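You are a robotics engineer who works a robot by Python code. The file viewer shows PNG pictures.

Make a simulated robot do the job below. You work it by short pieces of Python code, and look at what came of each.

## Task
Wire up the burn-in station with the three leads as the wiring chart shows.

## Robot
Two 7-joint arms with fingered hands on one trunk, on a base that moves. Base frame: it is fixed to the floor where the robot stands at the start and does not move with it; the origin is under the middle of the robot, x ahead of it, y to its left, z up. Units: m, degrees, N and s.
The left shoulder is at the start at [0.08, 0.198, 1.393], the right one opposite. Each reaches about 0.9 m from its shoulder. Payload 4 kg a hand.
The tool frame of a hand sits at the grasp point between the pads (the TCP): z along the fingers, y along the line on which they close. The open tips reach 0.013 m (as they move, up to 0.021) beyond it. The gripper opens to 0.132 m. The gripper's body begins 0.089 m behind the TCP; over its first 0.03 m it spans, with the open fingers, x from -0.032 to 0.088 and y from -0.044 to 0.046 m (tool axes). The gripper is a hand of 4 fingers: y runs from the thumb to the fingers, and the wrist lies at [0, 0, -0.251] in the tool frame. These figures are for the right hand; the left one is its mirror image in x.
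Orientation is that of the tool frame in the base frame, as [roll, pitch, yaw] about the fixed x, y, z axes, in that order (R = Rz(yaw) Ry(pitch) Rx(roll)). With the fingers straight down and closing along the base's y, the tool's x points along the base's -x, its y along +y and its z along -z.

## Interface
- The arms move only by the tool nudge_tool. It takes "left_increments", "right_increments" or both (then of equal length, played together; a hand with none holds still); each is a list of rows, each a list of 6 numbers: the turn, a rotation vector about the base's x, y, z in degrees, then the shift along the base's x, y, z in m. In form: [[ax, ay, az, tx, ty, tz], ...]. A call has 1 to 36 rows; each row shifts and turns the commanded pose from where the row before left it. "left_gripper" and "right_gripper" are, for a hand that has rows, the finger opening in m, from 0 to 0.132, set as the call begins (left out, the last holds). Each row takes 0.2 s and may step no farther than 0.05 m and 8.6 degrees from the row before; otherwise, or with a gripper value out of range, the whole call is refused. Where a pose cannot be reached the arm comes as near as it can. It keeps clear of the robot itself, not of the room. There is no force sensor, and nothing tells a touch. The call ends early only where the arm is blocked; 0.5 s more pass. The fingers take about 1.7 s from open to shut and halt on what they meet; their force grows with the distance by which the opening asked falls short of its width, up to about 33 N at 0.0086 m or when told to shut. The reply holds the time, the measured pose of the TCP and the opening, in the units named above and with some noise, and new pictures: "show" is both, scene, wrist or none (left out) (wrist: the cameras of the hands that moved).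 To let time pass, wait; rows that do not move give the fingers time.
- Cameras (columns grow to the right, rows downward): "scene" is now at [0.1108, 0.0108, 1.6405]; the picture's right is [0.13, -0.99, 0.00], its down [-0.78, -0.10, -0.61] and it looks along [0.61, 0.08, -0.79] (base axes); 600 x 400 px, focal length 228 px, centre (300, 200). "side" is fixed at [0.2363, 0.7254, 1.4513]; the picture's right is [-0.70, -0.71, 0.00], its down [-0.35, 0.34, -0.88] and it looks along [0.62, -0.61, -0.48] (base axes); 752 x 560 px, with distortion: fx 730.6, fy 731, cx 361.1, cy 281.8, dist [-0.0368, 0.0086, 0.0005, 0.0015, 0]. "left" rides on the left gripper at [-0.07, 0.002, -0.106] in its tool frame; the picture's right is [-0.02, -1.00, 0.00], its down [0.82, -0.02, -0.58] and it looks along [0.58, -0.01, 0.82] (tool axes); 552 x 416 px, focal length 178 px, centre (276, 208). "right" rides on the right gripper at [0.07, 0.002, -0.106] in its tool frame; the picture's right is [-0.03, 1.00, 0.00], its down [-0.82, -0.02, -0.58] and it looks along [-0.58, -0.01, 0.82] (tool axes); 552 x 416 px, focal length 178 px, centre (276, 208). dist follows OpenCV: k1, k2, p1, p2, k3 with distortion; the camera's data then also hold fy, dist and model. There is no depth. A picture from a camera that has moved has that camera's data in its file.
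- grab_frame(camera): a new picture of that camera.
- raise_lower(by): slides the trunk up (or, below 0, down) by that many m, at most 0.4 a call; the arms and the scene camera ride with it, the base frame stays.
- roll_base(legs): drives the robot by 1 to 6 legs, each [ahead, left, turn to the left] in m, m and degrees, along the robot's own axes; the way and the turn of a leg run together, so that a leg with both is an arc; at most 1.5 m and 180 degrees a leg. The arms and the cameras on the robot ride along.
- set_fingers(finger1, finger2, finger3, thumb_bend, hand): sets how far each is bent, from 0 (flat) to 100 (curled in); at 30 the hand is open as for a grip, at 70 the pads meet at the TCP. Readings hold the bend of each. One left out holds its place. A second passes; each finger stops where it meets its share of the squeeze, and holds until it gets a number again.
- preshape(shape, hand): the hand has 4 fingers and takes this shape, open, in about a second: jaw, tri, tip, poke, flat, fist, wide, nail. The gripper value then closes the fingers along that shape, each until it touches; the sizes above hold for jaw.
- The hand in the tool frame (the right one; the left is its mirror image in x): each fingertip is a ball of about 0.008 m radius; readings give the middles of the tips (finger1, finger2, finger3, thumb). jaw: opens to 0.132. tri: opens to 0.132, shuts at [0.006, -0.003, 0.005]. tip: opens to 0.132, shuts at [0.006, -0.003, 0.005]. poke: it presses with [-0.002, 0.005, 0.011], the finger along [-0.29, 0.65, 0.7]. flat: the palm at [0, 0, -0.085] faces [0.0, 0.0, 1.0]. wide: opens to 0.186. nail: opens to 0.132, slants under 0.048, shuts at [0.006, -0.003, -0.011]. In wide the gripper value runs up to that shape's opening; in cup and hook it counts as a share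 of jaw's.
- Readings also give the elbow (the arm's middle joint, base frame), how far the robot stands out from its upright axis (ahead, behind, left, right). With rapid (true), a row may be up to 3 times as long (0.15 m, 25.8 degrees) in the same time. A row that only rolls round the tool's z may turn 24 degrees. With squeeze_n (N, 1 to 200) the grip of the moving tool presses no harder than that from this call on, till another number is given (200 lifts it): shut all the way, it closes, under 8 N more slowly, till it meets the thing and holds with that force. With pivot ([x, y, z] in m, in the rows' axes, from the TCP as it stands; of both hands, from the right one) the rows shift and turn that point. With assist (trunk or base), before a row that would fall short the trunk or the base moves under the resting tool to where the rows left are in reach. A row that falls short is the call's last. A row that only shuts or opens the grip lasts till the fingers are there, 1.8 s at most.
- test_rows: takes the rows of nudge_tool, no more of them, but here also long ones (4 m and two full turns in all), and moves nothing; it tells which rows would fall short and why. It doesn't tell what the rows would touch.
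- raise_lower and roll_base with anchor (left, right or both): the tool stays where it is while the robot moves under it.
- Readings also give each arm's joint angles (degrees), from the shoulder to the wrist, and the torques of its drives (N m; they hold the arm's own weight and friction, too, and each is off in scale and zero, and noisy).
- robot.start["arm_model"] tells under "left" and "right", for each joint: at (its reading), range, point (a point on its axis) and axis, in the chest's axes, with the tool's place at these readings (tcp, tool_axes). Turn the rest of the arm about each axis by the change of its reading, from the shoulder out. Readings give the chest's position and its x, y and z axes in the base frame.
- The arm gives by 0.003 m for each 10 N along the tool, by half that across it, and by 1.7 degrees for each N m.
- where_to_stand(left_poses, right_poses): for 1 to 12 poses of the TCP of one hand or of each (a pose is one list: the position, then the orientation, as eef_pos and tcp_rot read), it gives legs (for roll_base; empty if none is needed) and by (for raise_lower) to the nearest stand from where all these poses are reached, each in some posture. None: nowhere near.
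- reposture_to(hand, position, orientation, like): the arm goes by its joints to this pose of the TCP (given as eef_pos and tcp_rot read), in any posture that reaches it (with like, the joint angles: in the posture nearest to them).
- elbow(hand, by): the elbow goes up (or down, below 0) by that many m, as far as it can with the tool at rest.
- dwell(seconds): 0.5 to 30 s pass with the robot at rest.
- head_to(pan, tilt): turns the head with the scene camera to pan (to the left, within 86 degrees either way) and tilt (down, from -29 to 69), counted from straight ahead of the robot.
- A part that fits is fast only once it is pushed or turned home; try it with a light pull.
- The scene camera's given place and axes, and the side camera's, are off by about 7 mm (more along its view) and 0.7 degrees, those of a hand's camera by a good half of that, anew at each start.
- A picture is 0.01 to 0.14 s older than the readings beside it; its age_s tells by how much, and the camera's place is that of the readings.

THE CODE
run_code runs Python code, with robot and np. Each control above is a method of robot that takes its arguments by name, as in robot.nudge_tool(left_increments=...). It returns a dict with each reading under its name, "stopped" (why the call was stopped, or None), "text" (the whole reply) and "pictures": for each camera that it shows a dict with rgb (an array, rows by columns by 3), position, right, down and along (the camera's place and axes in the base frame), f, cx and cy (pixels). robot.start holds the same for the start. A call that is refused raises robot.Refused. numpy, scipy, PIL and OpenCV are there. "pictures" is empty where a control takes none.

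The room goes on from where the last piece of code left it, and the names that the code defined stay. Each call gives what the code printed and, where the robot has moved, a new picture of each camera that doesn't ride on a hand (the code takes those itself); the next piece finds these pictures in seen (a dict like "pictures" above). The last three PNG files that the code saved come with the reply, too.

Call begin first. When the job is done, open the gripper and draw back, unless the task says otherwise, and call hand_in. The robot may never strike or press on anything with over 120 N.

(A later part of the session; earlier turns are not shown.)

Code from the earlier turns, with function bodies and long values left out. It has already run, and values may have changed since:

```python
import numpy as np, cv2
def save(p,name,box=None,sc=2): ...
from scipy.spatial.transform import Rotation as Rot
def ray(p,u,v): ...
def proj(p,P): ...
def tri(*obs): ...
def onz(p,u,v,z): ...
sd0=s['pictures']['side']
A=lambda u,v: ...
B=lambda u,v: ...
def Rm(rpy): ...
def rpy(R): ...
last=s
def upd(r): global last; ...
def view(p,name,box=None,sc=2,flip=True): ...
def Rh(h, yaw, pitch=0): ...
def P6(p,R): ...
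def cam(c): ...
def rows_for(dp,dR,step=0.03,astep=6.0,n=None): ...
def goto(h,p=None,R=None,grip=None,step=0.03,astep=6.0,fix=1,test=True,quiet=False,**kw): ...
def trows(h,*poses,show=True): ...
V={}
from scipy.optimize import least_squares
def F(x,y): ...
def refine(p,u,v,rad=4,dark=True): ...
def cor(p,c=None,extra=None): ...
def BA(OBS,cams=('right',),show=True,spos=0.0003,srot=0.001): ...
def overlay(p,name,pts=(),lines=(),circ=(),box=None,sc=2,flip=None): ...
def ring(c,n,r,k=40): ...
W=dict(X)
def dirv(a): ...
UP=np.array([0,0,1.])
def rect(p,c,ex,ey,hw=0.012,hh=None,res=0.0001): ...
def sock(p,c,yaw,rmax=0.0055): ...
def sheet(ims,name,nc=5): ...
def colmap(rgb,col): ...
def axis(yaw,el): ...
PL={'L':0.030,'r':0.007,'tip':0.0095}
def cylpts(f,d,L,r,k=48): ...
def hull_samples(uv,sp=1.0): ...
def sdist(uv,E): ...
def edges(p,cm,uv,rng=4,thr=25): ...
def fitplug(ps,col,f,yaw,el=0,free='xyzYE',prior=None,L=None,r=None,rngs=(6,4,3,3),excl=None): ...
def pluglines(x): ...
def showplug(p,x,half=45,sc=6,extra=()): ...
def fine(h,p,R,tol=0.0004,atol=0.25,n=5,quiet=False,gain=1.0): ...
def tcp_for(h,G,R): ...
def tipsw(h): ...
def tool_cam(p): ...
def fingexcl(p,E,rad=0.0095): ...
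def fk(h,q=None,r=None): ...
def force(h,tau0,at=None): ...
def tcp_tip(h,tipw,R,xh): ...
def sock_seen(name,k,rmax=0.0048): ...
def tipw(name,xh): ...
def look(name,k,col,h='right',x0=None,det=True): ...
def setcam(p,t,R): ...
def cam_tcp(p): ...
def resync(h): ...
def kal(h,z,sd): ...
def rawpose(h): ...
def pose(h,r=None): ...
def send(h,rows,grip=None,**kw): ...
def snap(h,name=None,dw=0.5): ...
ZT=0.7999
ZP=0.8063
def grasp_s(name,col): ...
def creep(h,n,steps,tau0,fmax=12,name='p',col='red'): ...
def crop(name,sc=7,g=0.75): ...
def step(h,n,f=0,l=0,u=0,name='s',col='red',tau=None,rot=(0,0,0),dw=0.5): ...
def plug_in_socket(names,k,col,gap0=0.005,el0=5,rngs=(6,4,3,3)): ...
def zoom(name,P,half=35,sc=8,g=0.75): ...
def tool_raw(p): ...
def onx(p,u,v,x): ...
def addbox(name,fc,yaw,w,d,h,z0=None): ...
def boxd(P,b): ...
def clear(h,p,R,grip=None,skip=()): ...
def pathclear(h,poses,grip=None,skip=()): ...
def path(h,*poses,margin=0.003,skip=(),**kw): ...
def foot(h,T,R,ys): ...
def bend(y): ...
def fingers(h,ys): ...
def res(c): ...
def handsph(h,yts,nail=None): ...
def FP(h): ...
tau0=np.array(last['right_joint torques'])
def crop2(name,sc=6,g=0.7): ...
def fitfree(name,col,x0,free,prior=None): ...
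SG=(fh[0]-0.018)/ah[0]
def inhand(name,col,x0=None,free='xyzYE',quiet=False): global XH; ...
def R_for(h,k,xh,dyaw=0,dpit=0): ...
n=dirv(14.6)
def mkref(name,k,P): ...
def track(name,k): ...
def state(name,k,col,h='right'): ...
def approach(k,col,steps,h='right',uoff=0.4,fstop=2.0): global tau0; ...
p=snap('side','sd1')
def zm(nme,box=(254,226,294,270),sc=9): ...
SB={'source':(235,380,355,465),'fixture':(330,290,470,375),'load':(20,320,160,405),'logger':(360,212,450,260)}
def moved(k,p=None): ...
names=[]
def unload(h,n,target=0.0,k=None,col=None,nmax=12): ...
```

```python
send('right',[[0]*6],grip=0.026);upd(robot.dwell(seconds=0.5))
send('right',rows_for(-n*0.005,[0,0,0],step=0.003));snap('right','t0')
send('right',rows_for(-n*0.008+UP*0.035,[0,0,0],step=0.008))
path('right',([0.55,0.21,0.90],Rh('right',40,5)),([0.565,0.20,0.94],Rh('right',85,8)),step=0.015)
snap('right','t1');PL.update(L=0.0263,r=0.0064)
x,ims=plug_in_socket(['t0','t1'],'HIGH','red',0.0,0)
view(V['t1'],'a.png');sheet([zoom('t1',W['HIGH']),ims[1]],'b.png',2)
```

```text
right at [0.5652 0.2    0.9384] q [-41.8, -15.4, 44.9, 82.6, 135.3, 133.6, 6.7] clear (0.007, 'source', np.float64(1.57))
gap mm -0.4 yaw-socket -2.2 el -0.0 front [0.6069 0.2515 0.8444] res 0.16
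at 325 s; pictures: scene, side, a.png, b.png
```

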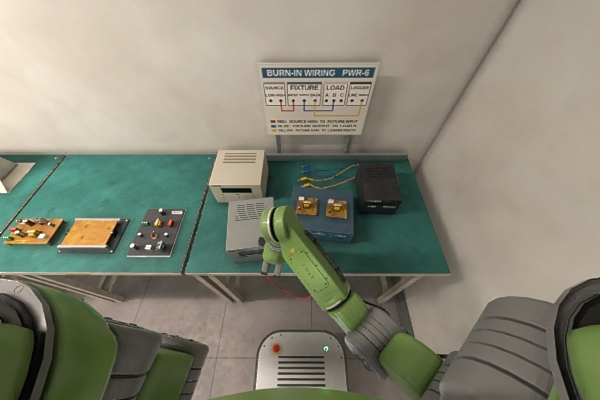

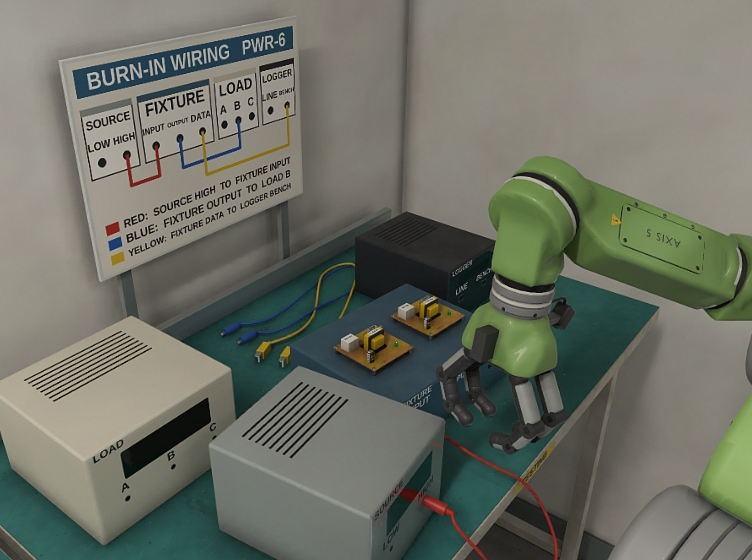

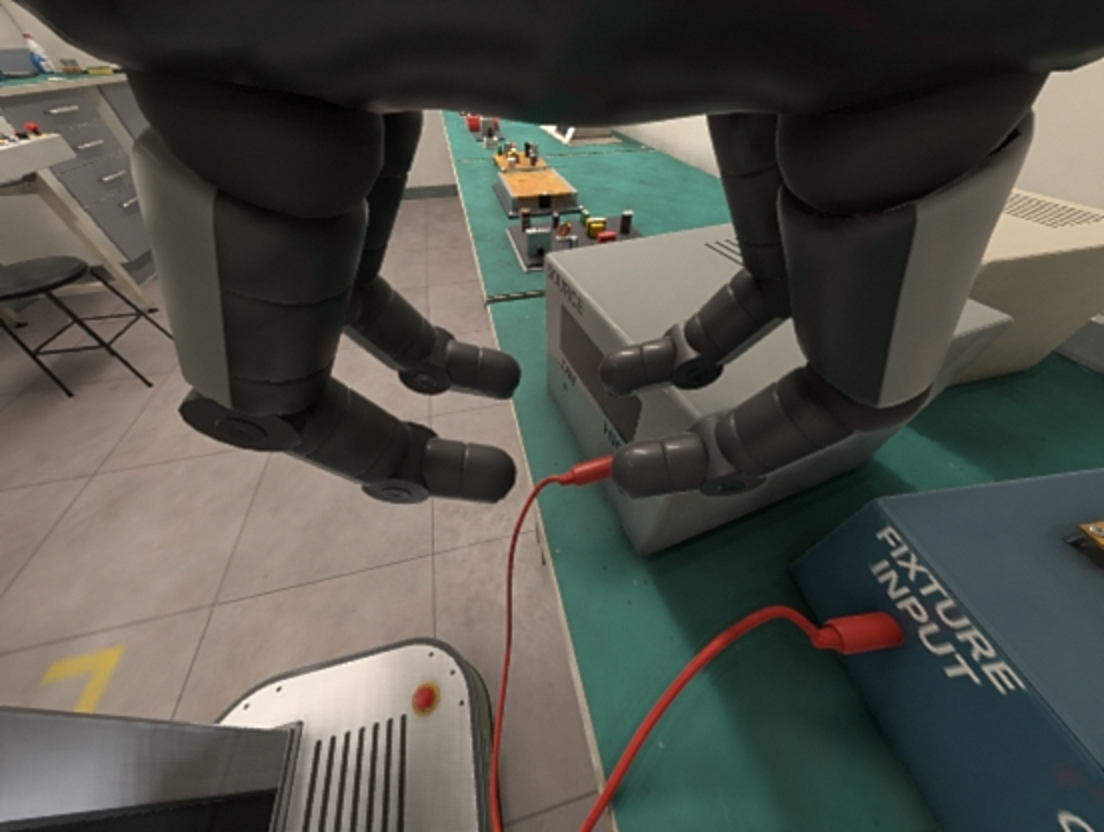

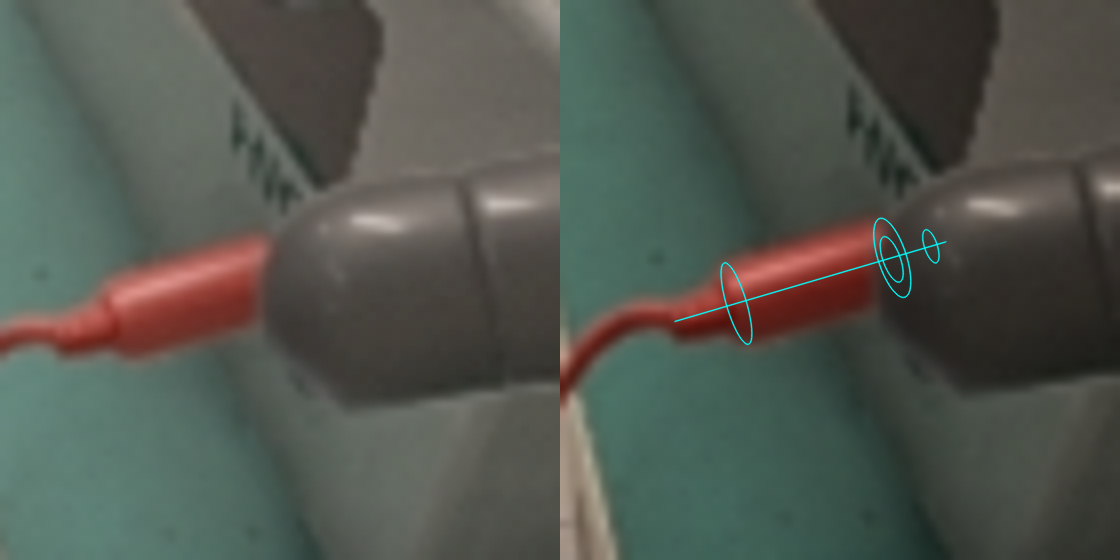

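```python
path('right',([0.58,0.05,0.93],Rh('right',60,10)),([0.56,-0.06,0.88],Rh('right',97,15)),grip=0.11,step=0.03)
snap('right','t1');view(V['t1'],'a.png')
p=snap('scene','sc1');save(p,'b.png',(200,200,400,400),5)
view(V['c4'],'c.png')
```

```text
Traceback (most recent call last):
  File "code72", line 2, in <module>
    path('right',([0.58,0.05,0.93],Rh('right',60,10)),([0.56,-0.06,0.88],Rh('right',97,15)),grip=0.11,step=0.03)
    ~~~~^^^^^^^^^^^^^^^^^^^^^^^^^^^^^^^^^^^^^^^^^^^^^^^^^^^^^^^^^^^^^^^^^^^^^^^^^^^^^^^^^^^^^^^^^^^^^^^^^^^^^^^^
  File "code44", line 47, in path
    if w[0]<margin: raise RuntimeError(f'too near {w}')
                    ^^^^^^^^^^^^^^^^^^^^^^^^^^^^^^^^^^^
RuntimeError: too near (-0.0021, 'source', np.float64(0.07))
at 325 s; pictures: none, as the robot has not moved
```

```python
path('right',([0.58,0.05,0.93],Rh('right',60,10)),step=0.03)
path('right',([0.56,-0.06,0.88],Rh('right',97,15)),grip=0.11,step=0.03)
snap('right','t1');view(V['t1'],'a.png')
p=snap('scene','sc1');save(p,'b.png',(200,200,400,400),5)
view(V['c4'],'c.png')
```

```text
right at [0.5777 0.049  0.9285] q [-20.5, -34.4, 42.4, 103.5, 139.2, 128.7, 13.7] clear (0.0146, 'source', np.float64(0.07))
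right at [ 0.5635 -0.0581  0.8829] q [10.2, -37.9, 41.1, 100.0, 146.6, 133.1, -54.9] clear (0.0626, 'bench', np.float64(1.0))
at 331 s; pictures: scene, side, a.png, b.png, c.png
```

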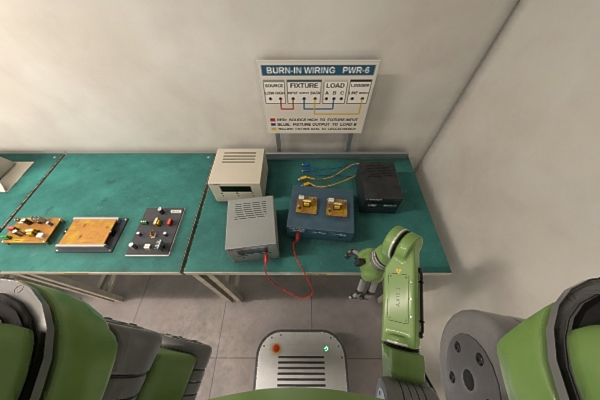

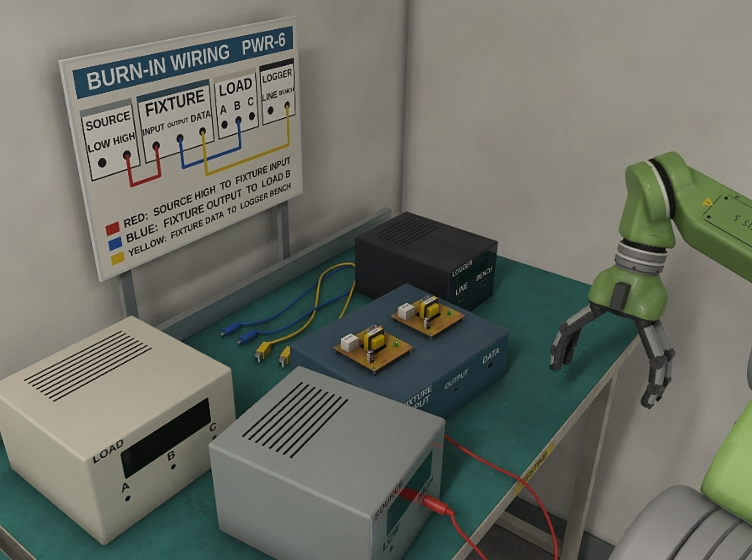

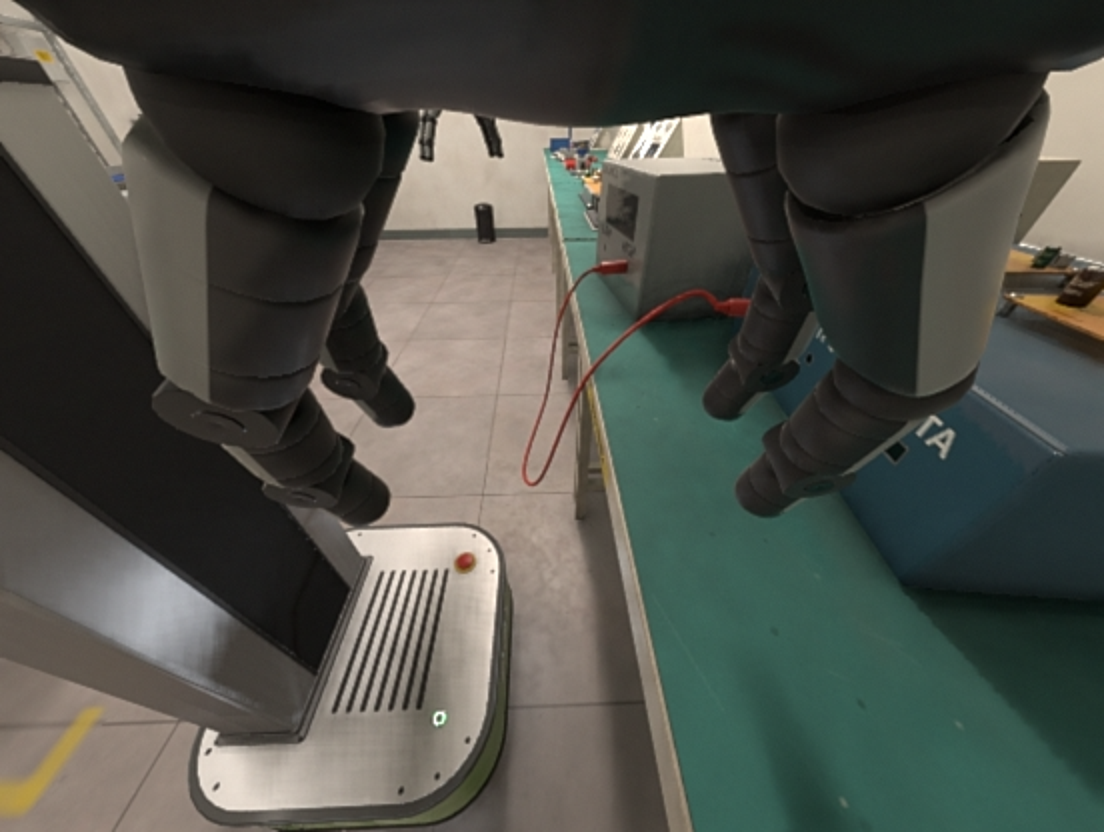

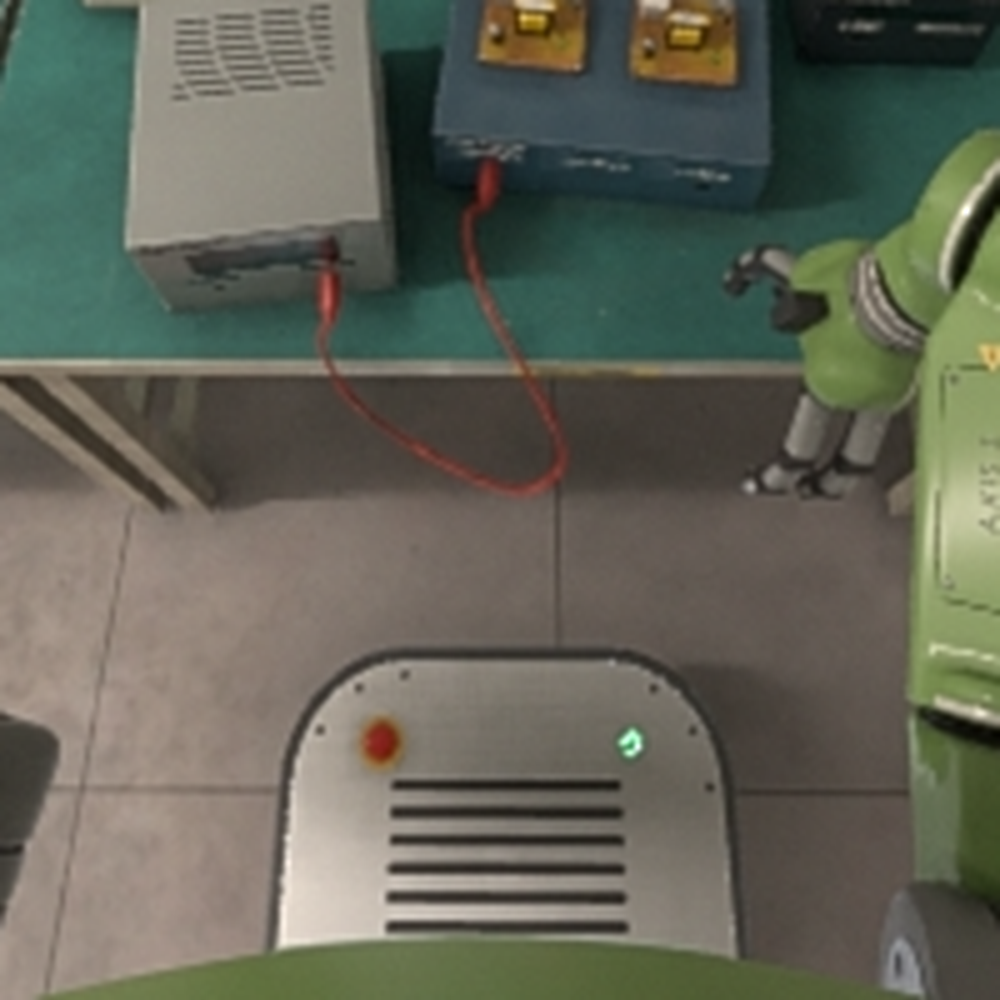

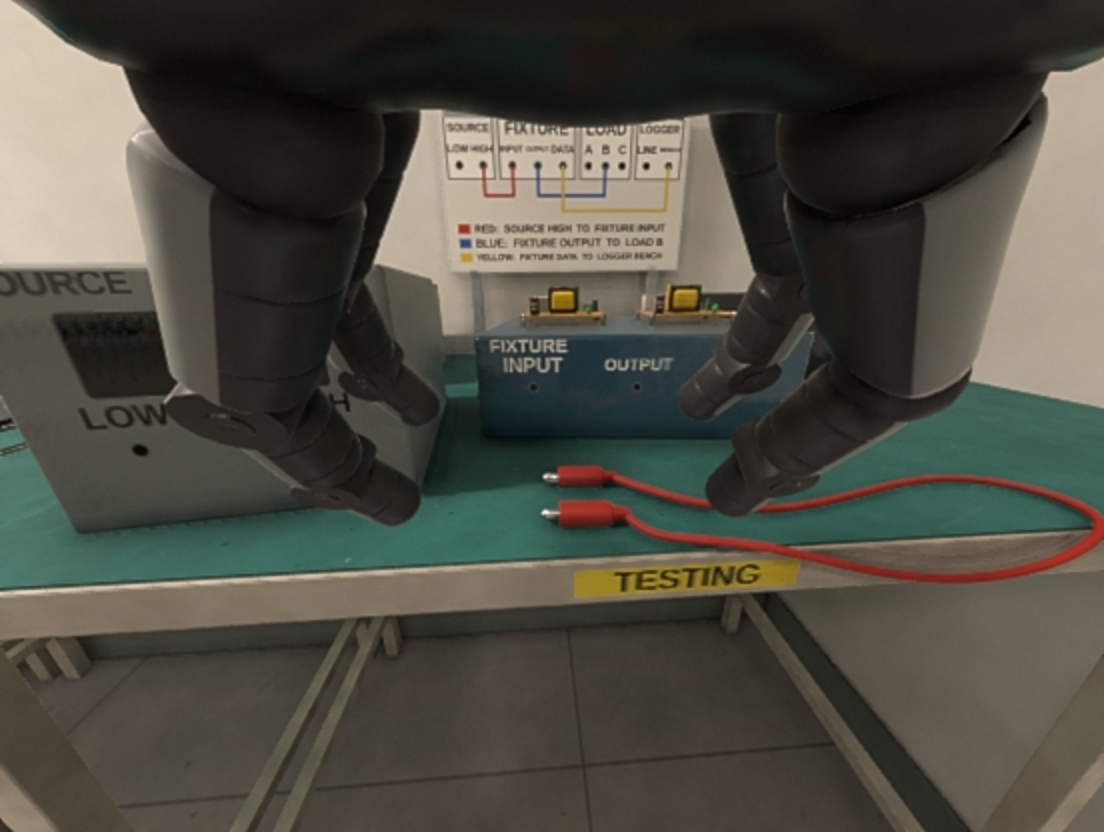

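```python
path('right',([0.62,-0.06,0.96],Rh('right',50,20)),([0.68,-0.06,1.04],Rh('right',7,30)),grip=0.04)
resync('left');print(pose('left')[0],last['left_joint angles'])
path('left',([0.22,0.78,0.98],Rh('left',120,15)),([0.11,0.79,1.05],Rh('left',115,30)),grip=0.03)
print(last['stands out'])
def drive(legs,**kw):
    r=upd(robot.roll_base(legs=legs,**kw));upd(robot.dwell(seconds=1.0));resync('left');resync('right');print('base',last['robot x, y, heading'],'chest',last['chest position'],'R',pose('right')[0],'L',pose('left')[0]);return r
def drive_to(x,y,hd=None,**kw):
    bx,by,bh=last['robot x, y, heading'];d=np.array([x-bx,y-by,0]);legs=[[float(d@dirv(bh)),float(d@dirv(bh+90)),0.]]
    if hd is not None and abs(hd-bh)>0.5: legs.append([0,0,float(hd-bh)])
    return drive(legs,**kw)
drive_to(0.47,0.16);
```

```text
right at [ 0.6799 -0.0593  1.041 ] q [-1.4, -28.7, 38.2, 122.7, 133.8, 127.5, 46.2] clear (0.0809, 'fixture', np.float64(0.5))
[0.3009 0.7204 0.9202] [78.5, -1.4, 45.5, 61.7, 49.4, -133.9, 3.5]
left at [0.1106 0.7906 1.0485] q [97.5, 0.0, 43.1, 81.8, 34.7, -117.1, -42.7] clear (0.208, 'bench', np.float64(0.07))
[0.463, 0.275, 0.764, 0.275]
base [0.4669, 0.1576, 7.1] chest [0.4688, 0.1607, 1.3877] R [0.9287 0.0228 1.0415] L [0.3684 0.8795 1.049 ]
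at 342 s; pictures: scene, side
```

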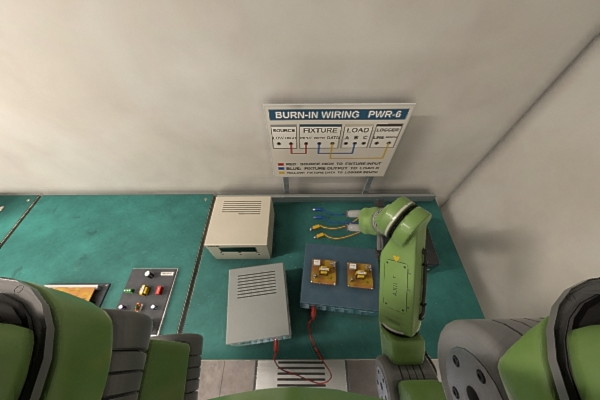

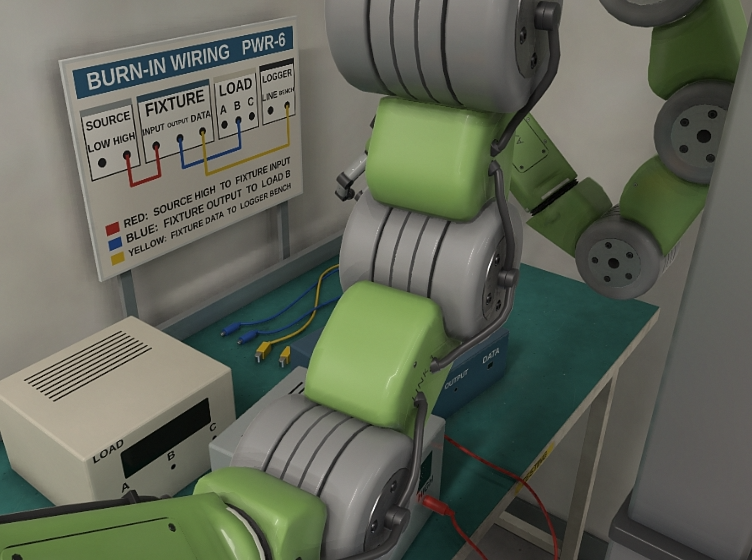

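```python
def Rh(h,yaw,pitch=0,roll=0):
    # roll>0: fingers point toward the plug's right side (wrist leans to its left)
    a=np.radians(yaw);f=np.array([np.cos(a),np.sin(a),0]);dn=np.array([0,0,-1.])
    p=np.radians(pitch)
    z=np.cos(p)*dn+np.sin(p)*f
    fw=np.cos(p)*f-np.sin(p)*dn
    x=-fw if h=='right' else fw
    R=np.stack([x,np.cross(z,x),z],1)
    return Rot.from_rotvec(-f*np.radians(roll)).as_matrix()@R
print(Rh('right',90,0,20)[:,2])
trows('right',([0.98,0.08,1.0],Rh('right',50,20)),([1.03,0.13,0.90],Rh('right',97,5,15)),([1.02,0.14,0.80],Rh('right',97,0,0)),([1.11,0.14,0.80],Rh('right',97,0,8)))
print(robot.where_to_stand(right_poses=[P6([1.02,0.14,0.797],Rh('right',97)),P6([1.11,0.13,0.797],Rh('right',97,0,0))])['text'])
```

```text
[ 0.342  -0.     -0.9397]
every row is in reach
legs: [[0.075, 0.0, 0.0]]
by: -0.2
at 342 s; pictures: scene, side
```

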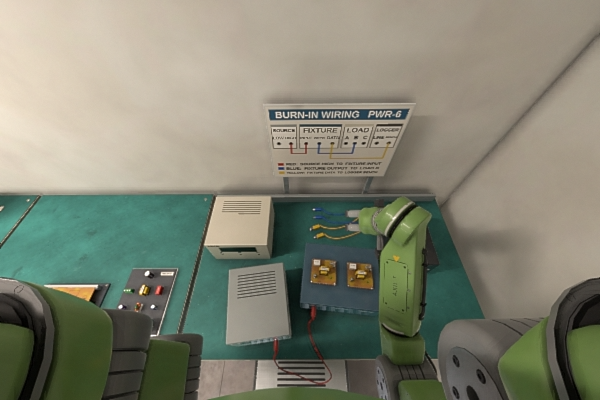

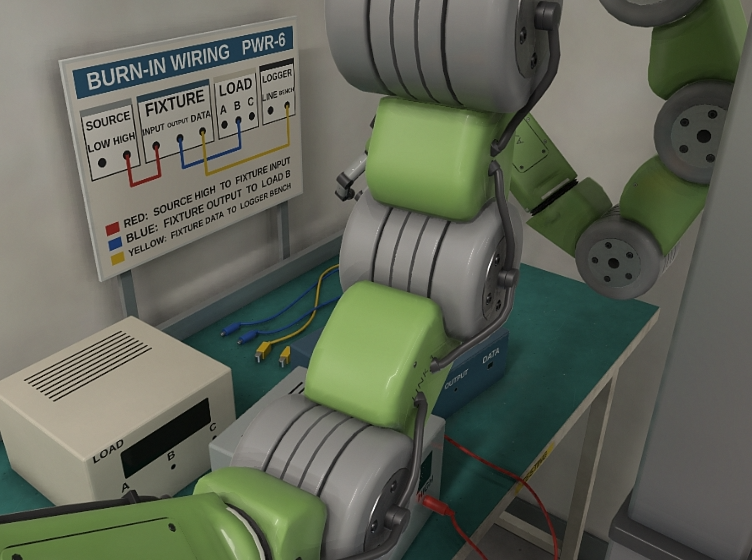

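```python
path('right',([0.98,0.08,1.0],Rh('right',50,20)),([1.035,0.13,0.89],Rh('right',97,0,5)),grip=0.07)
snap('right','y1');view(V['y1'],'a.png')
path('right',([1.0,0.16,0.84],Rh('right',97,0,0)),step=0.02)
snap('right','y2');view(V['y2'],'b.png')
path('right',([1.0,0.17,0.88],Rh('right',50,0,0)),([1.03,0.18,0.85],Rh('right',-10,5,0)),step=0.02)
snap('right','y3');view(V['y3'],'c.png');print(last['right_elbow'])
```

```text
right at [1.0371 0.128  0.8939] q [-12.0, 8.4, 31.5, 62.2, 137.9, 119.9, -28.8] clear (0.0553, 'fixture', np.float64(1.79))
right at [0.9993 0.1606 0.8382] q [-16.4, 10.1, 25.1, 58.4, 142.3, 114.3, -21.1] clear (0.0226, 'fixture', np.float64(1.0))
right at [1.0302 0.179  0.8488] q [-18.4, 18.6, 14.1, 62.7, 141.0, 111.1, 89.1] clear (0.0221, 'fixture', np.float64(0.43))
[0.729, 0.0471, 1.1056]
at 354 s; pictures: scene, side, a.png, b.png, c.png
```

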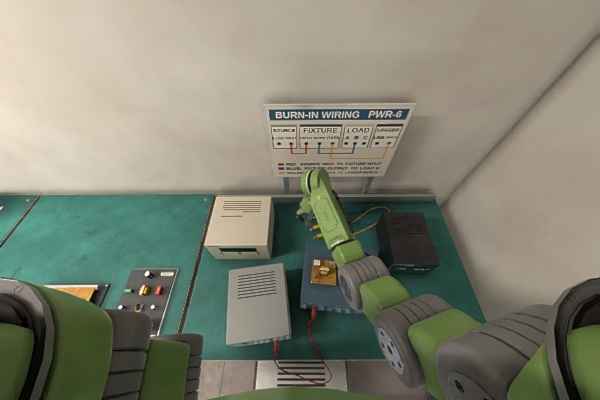

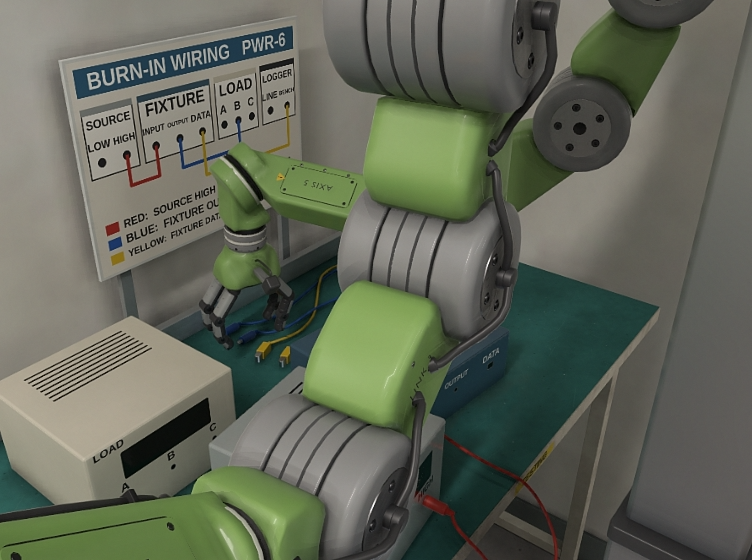

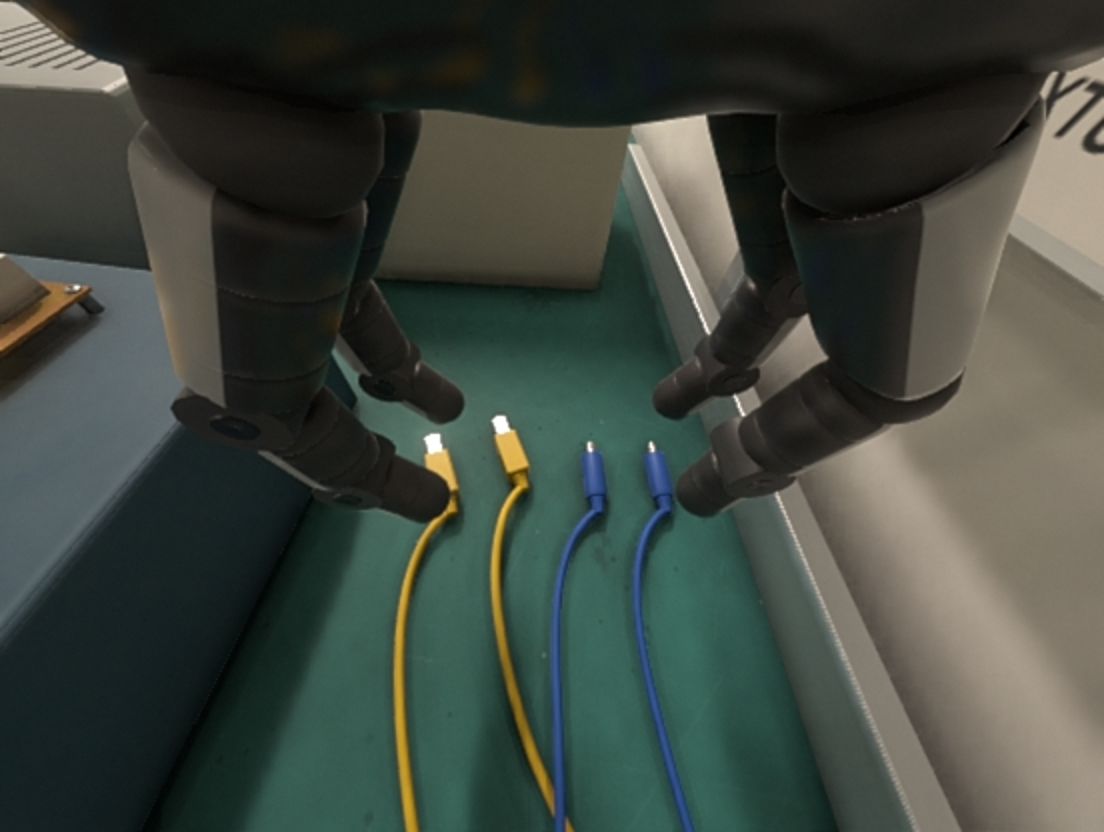

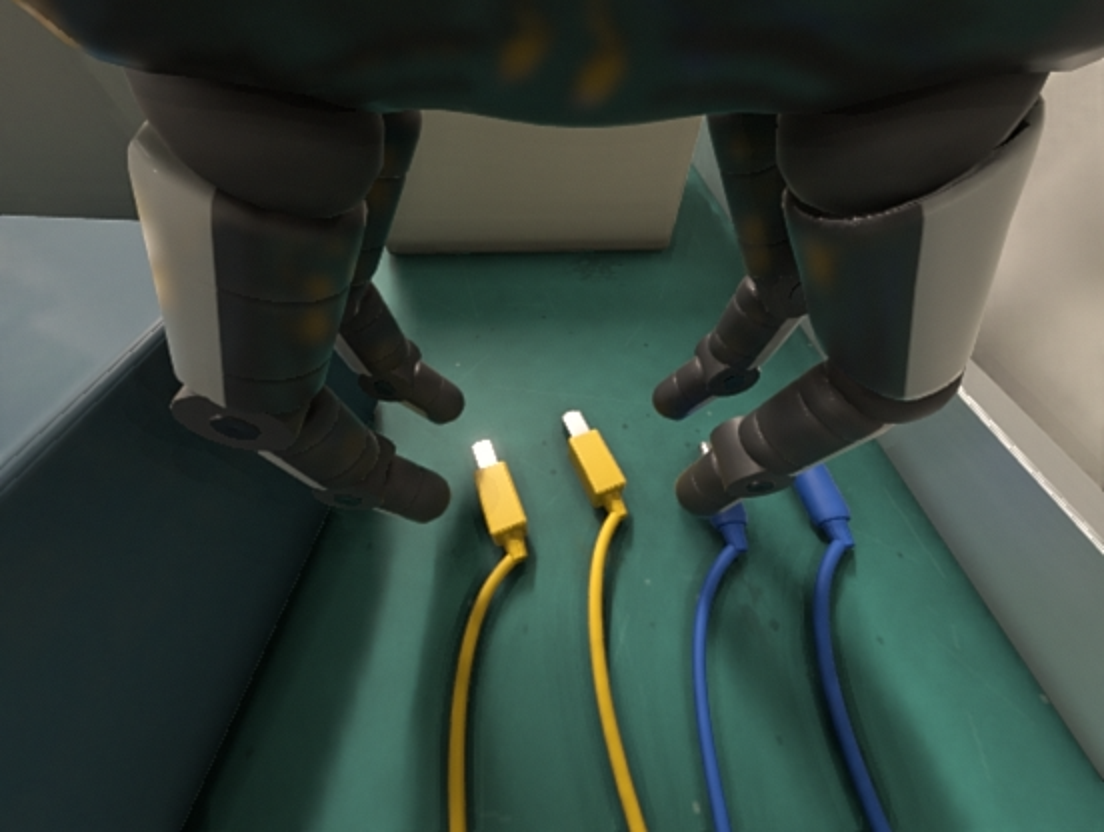

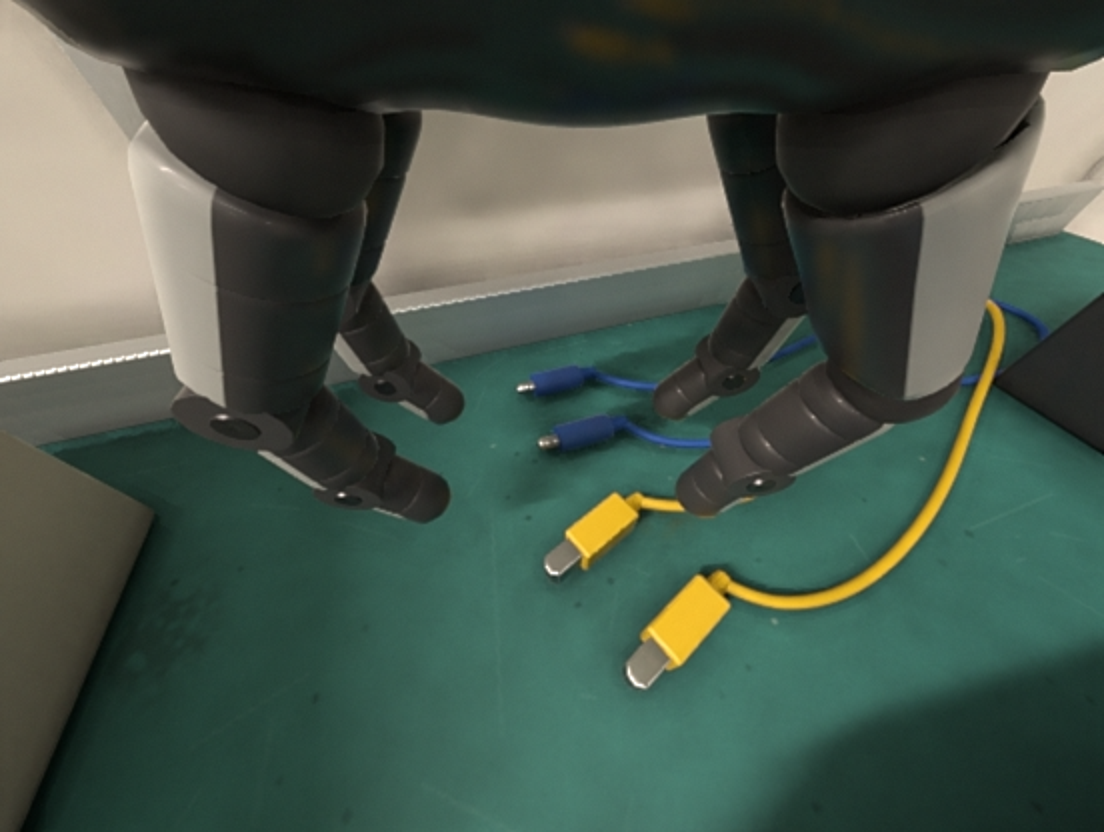

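```python
trows('right',([1.01,0.19,0.86],Rh('right',-40,5)),([1.0,0.185,0.85],Rh('right',-68,25)))
path('right',([1.01,0.19,0.86],Rh('right',-40,5)),([1.0,0.185,0.85],Rh('right',-68,25)),step=0.02)
snap('right','y4');view(V['y4'],'a.png')
path('right',([1.03,0.10,0.90],Rh('right',-40,0)),([1.05,0.01,0.89],Rh('right',-30,0)),step=0.02)
snap('right','y5');view(V['y5'],'b.png')
ims=[zoom('y2',[1.0,0.165,0.806],45,8,1),zoom('y3',[1.0,0.165,0.806],45,8,1),zoom('y4',[1.0,0.165,0.806],45,8,1)]
sheet(ims,'c.png',2)
```

```text
every row is in reach
right at [0.9991 0.1868 0.8509] q [-31.5, 24.0, 8.9, 57.6, 115.2, 120.2, 153.8] clear (0.0054, 'load', np.float64(2.0))
right at [1.0487 0.0095 0.8897] q [2.8, 14.0, 22.6, 65.7, 134.2, 128.2, 78.5] clear (0.015, 'load', np.float64(0.07))
at 361 s; pictures: scene, side, a.png, b.png, c.png
```

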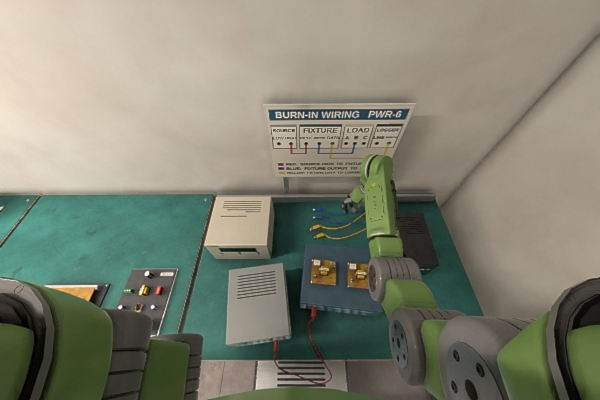

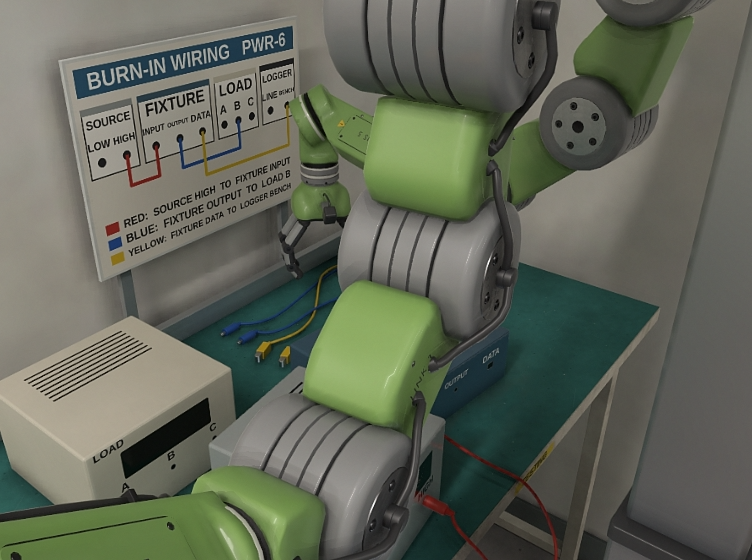

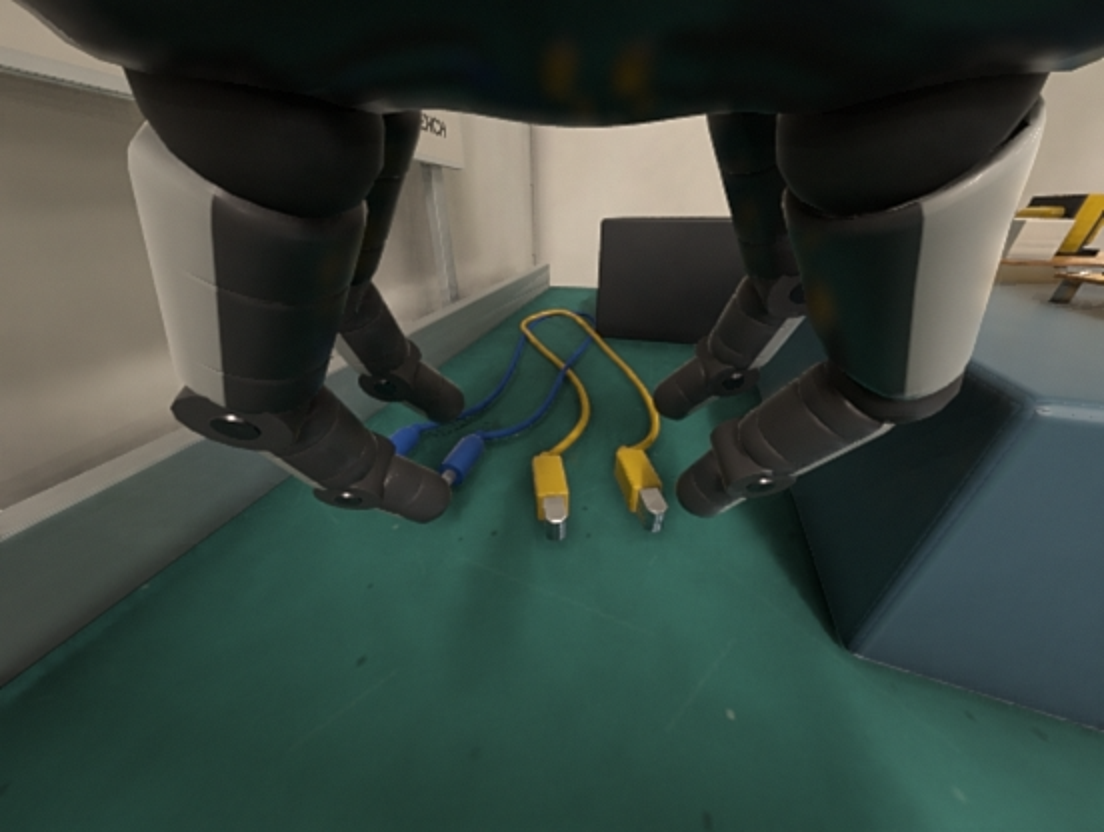

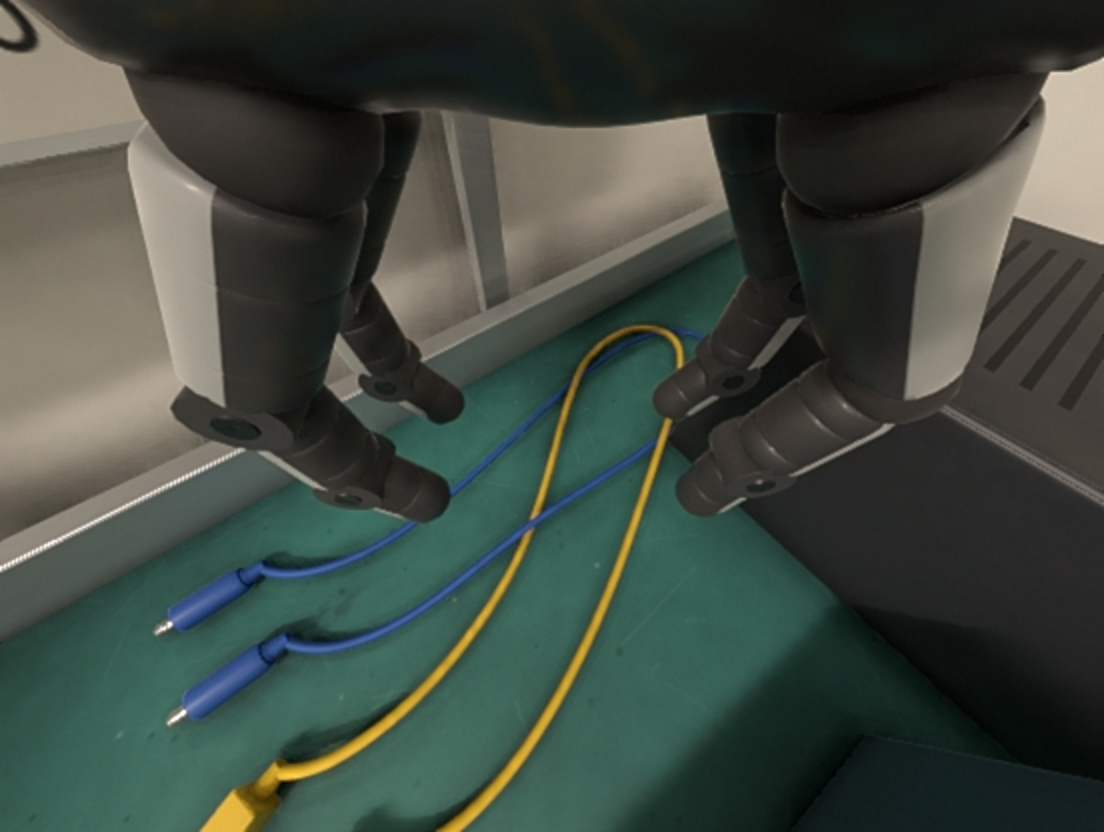

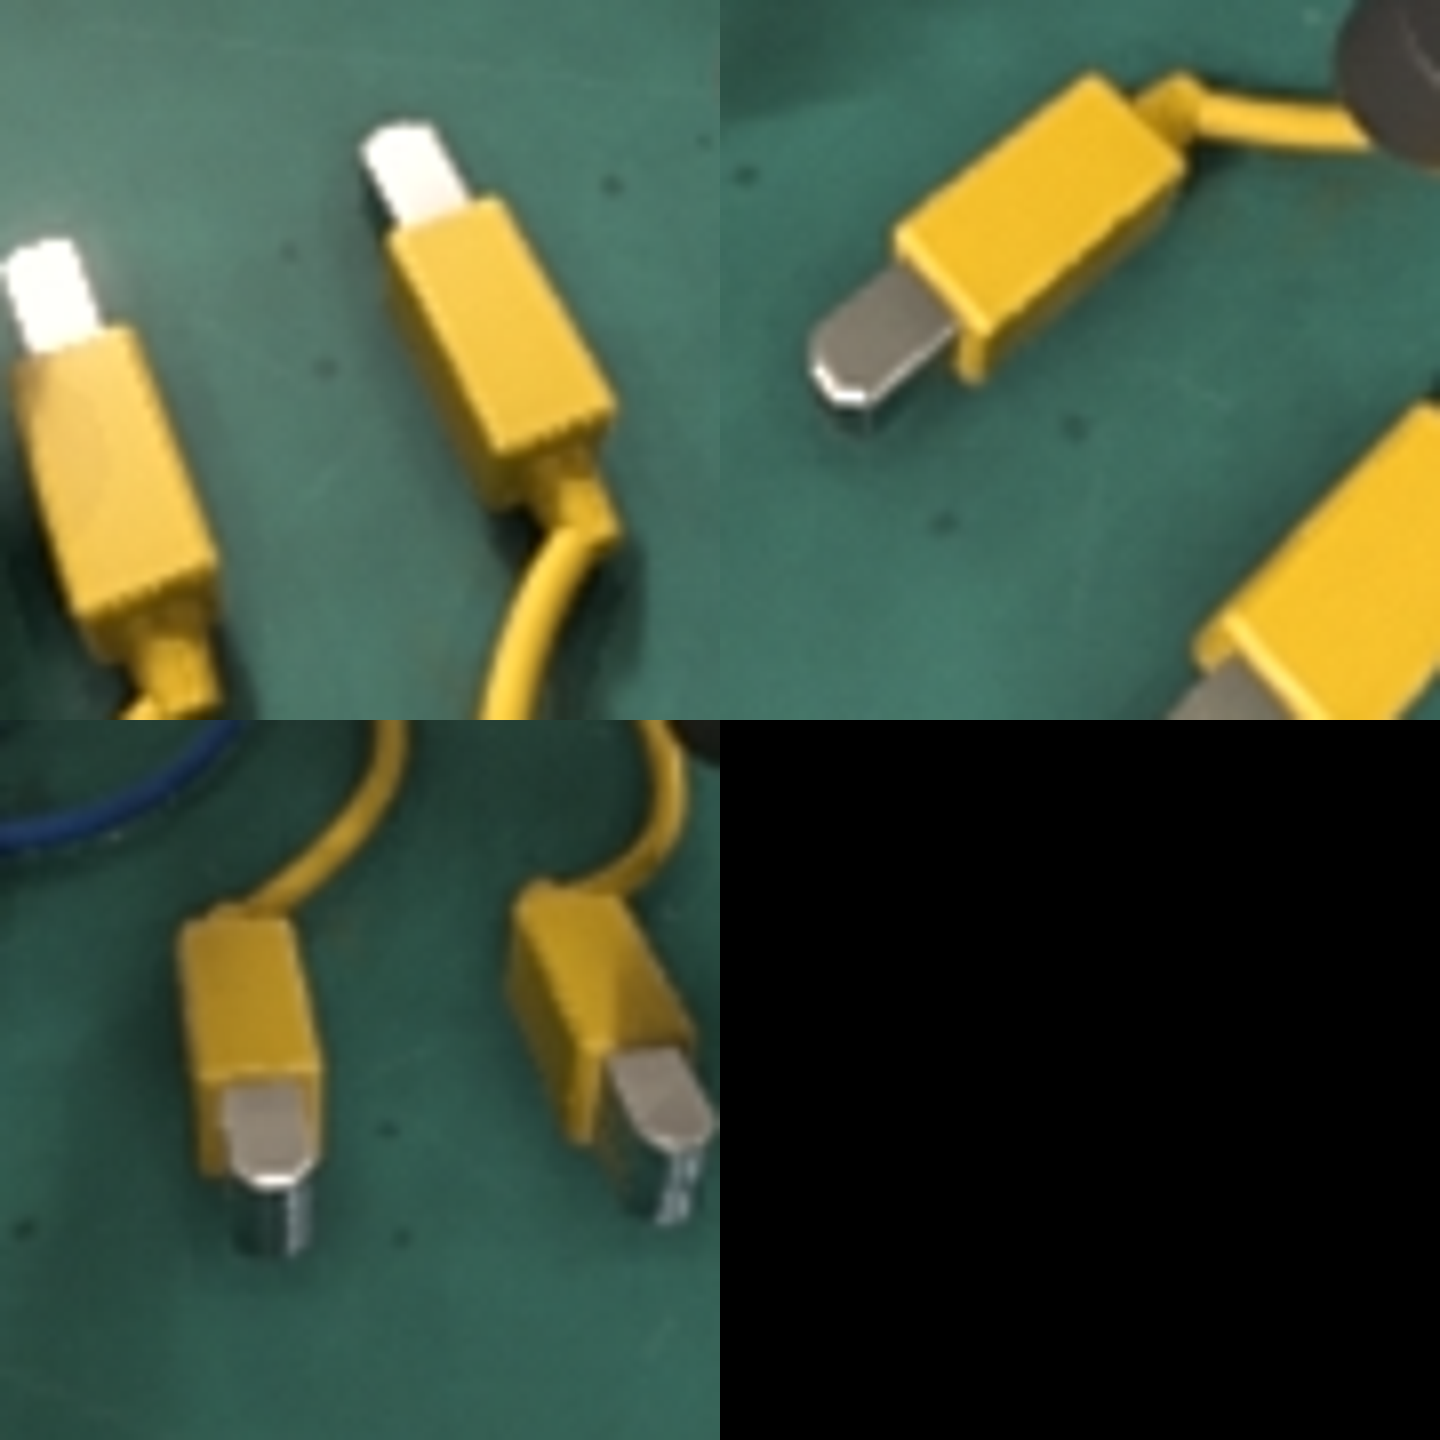

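```python
c2,c3,c4,c1,c5=[cor(V[a]) for a in('y2','y3','y4','y1','y5')]
def Z(name,P,x,y,half=45,sc=8):
    q=cor(V[name]);u,v=[int(a) for a in proj(q,P)];return (q,u+half-x/sc,v+half-y/sc)
P0=[1.0,0.165,0.806]
cs={'TFL':[Z('y2',P0,388,232),Z('y3',P0,988-720,338),Z('y4',P0,322,1068-720)],'TFR':[Z('y2',P0,497,198),Z('y3',P0,895-720,238),Z('y4',P0,198,1075-720)],
'TBL':[Z('y2',P0,500,455),Z('y3',P0,1186-720,165),Z('y4',P0,290,920-720)],'TBR':[Z('y2',P0,618,408),Z('y3',P0,1092-720,73),Z('y4',P0,180,925-720)],
'tipTop':[Z('y2',P0,398,127),Z('y3',P0,838-720,388),Z('y4',P0,270,1180-720)],'BFL':[Z('y3',P0,973-720,382),Z('y4',P0,319,1160-720)],'tipBot':[Z('y3',P0,845-720,428),Z('y4',P0,272,1255-720)]}
Y={k:tri(*v) for k,v in cs.items()}
for k,v in Y.items(): print(k,v)
print('w',np.linalg.norm(Y['TFL'][0]-Y['TFR'][0]),np.linalg.norm(Y['TBL'][0]-Y['TBR'][0]),'L',np.linalg.norm(Y['TFL'][0]-Y['TBL'][0]),np.linalg.norm(Y['TFR'][0]-Y['TBR'][0]))
for nm,q,uv in[('rail',c1,(830,830)),('rail',c1,(690,370)),('rail',c3,(40,447)),('rail',c3,(690,300)),('loadBR',c2,(670,250)),('loadFR',c2,(390,253)),('loadBR',c3,(154,514)),('fixBL',c4,(848,652)),('logBL',c3,(996,385)),('logBL',c4,(597,335))]: print(nm,onz(q,*F(*uv),ZT))
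PL.update(L=0.0263,r=0.0064)
for nm,uv in[('Bn',(591,455)),('Bf',(654,455))]:
    x,E,m=fitplug([c1,c3,c5],'blue',onz(c1,*F(*uv),ZP),97,0,'xyzY');print(nm,x,m);W[nm]=x
```

```text
TFL (array([1.0011, 0.1744, 0.8144]), [0.0011, 0.0006, 0.0005])
TFR (array([1.0122, 0.1801, 0.8141]), [0.0011, 0.0011, 0.0004])
TBL (array([1.0132, 0.1514, 0.8141]), [0.001, 0.0004, 0.0006])
TBR (array([1.0244, 0.1572, 0.8143]), [0.0007, 0.0006, 0.0003])
tipTop (array([1.0009, 0.1886, 0.8125]), [0.0016, 0.0016, 0.0001])
BFL (array([1.0007, 0.1746, 0.8017]), [0.0001, 0.0001])
tipBot (array([1.0004, 0.1873, 0.8002]), [0.0009, 0.0009])
w 0.012431453748812802 0.012666459608587635 L 0.025968260686529812 0.02593144993436803
rail [1.1599 0.0262 0.7999]
rail [1.1362 0.263  0.7999]
rail [1.109  0.4251 0.7999]
rail [1.1712 0.052  0.7999]
loadBR [1.0635 0.3505 0.7999]
loadFR [0.8643 0.3268 0.7999]
loadBR [1.0585 0.3504 0.7999]
fixBL [0.905  0.195  0.7999]
logBL [ 1.0549 -0.0789  0.7999]
logBL [ 1.0571 -0.0847  0.7999]
Bn [ 1.0616  0.175   0.8038 97.7955  0.      0.0263  0.0064] 0.24937205234562043
Bf [ 1.1003  0.1797  0.8045 97.8241  0.      0.0263  0.0064] 0.2684251304805798
at 361 s; pictures: none, as the robot has not moved
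```

```python
YL={'L':0.026,'w':0.016,'h':0.0124,'tip':0.0135,'tw':0.0117,'th':0.008}
def frame(yaw,el,roll):
    a=axis(yaw,el);l=dirv(yaw+90);u=np.cross(a,l);c,s_=np.cos(np.radians(roll)),np.sin(np.radians(roll))
    return a,c*l+s_*u,-s_*l+c*u
def boxpts(x,w=None,h=None,s0=0,s1=None):
    a,l,u=frame(*x[3:6]);w=w or YL['w'];h=h or YL['h'];s1=-YL['L'] if s1 is None else s1
    return np.array([x[:3]+a*s_+l*i*w/2+u*j*h/2 for s_ in(s0,s1) for i,j in((1,1),(1,-1),(-1,-1),(-1,1))])
def boxlines(x):
    out=[]
    for P in(boxpts(x),boxpts(x,YL['tw'],YL['th'],YL['tip'],0)):
        out+=[P[[0,1,2,3,0]],P[[4,5,6,7,4]]]+[P[[i,i+4]] for i in range(4)]
    return out
def fitbox(ps,x0,free='xyzYER',prior=None,rngs=(6,4,3,3),excl=None):
    x=np.array(x0,float);idx=['xyzYER'.index(c) for c in free];sc=np.array([1e-3]*3+[2,2,2.]);cms=[colmap(p['rgb'],'yellow') for p in ps]
    for rng in rngs:
        Es=[edges(p,cm,proj(p,boxpts(x)),rng) for p,cm in zip(ps,cms)]
        if excl: Es=[E[~excl(p,E)] for p,E in zip(ps,Es)]
        def res(z):
            y=x.copy();y[idx]=x[idx]+z*sc[idx];G=boxpts(y)
            rr=[sdist(proj(p,G),E) for p,E in zip(ps,Es) if len(E)]
            if prior: rr.append(np.atleast_1d(prior(y)))
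            return np.concatenate(rr)
        so=least_squares(res,np.zeros(len(idx)),loss='soft_l1',f_scale=0.4,jac='3-point');x[idx]+=so.x*sc[idx]
    return x,Es,np.median(np.abs(so.fun))
def showbox(p,x,half=35,sc=8,extra=()):
    u,v=[int(a) for a in proj(p,x[:3]-axis(x[3],x[4])*0.008)]
    return overlay(p,None,lines=boxlines(x)+list(extra),box=(u-half,v-half,u+half,v+half),sc=sc)
yf,E,m=fitbox([c1,c2,c3,c4],[1.0066,0.177,0.8063,117,0,90]);print(yf,m)
f0=onz(c2,*F(490,467),0.814)-UP*0.008
yn,E,m=fitbox([c2,c3,c4],[*f0,117,0,90]);print(yn,m)
sheet([showbox(p,yf,35,6) for p in(c2,c3,c4)]+[showbox(p,yn,35,6) for p in(c2,c3,c4)],'a.png',3)
addbox('rail',(1.149,0.16),7,1.2,0.05,0.04)
addbox('load',np.array([0.8643,0.3268,0])+dirv(96.8)*0.11,6.8,0.222,0.2,0.127)
```

```text
[  1.0084   0.1769   0.8044 114.9576 -14.841   82.0231] 0.6910134849670371
[  0.9708   0.1583   0.807  118.4869  -3.1642  92.2203] 0.5592869857418918
at 361 s; pictures: a.png
```

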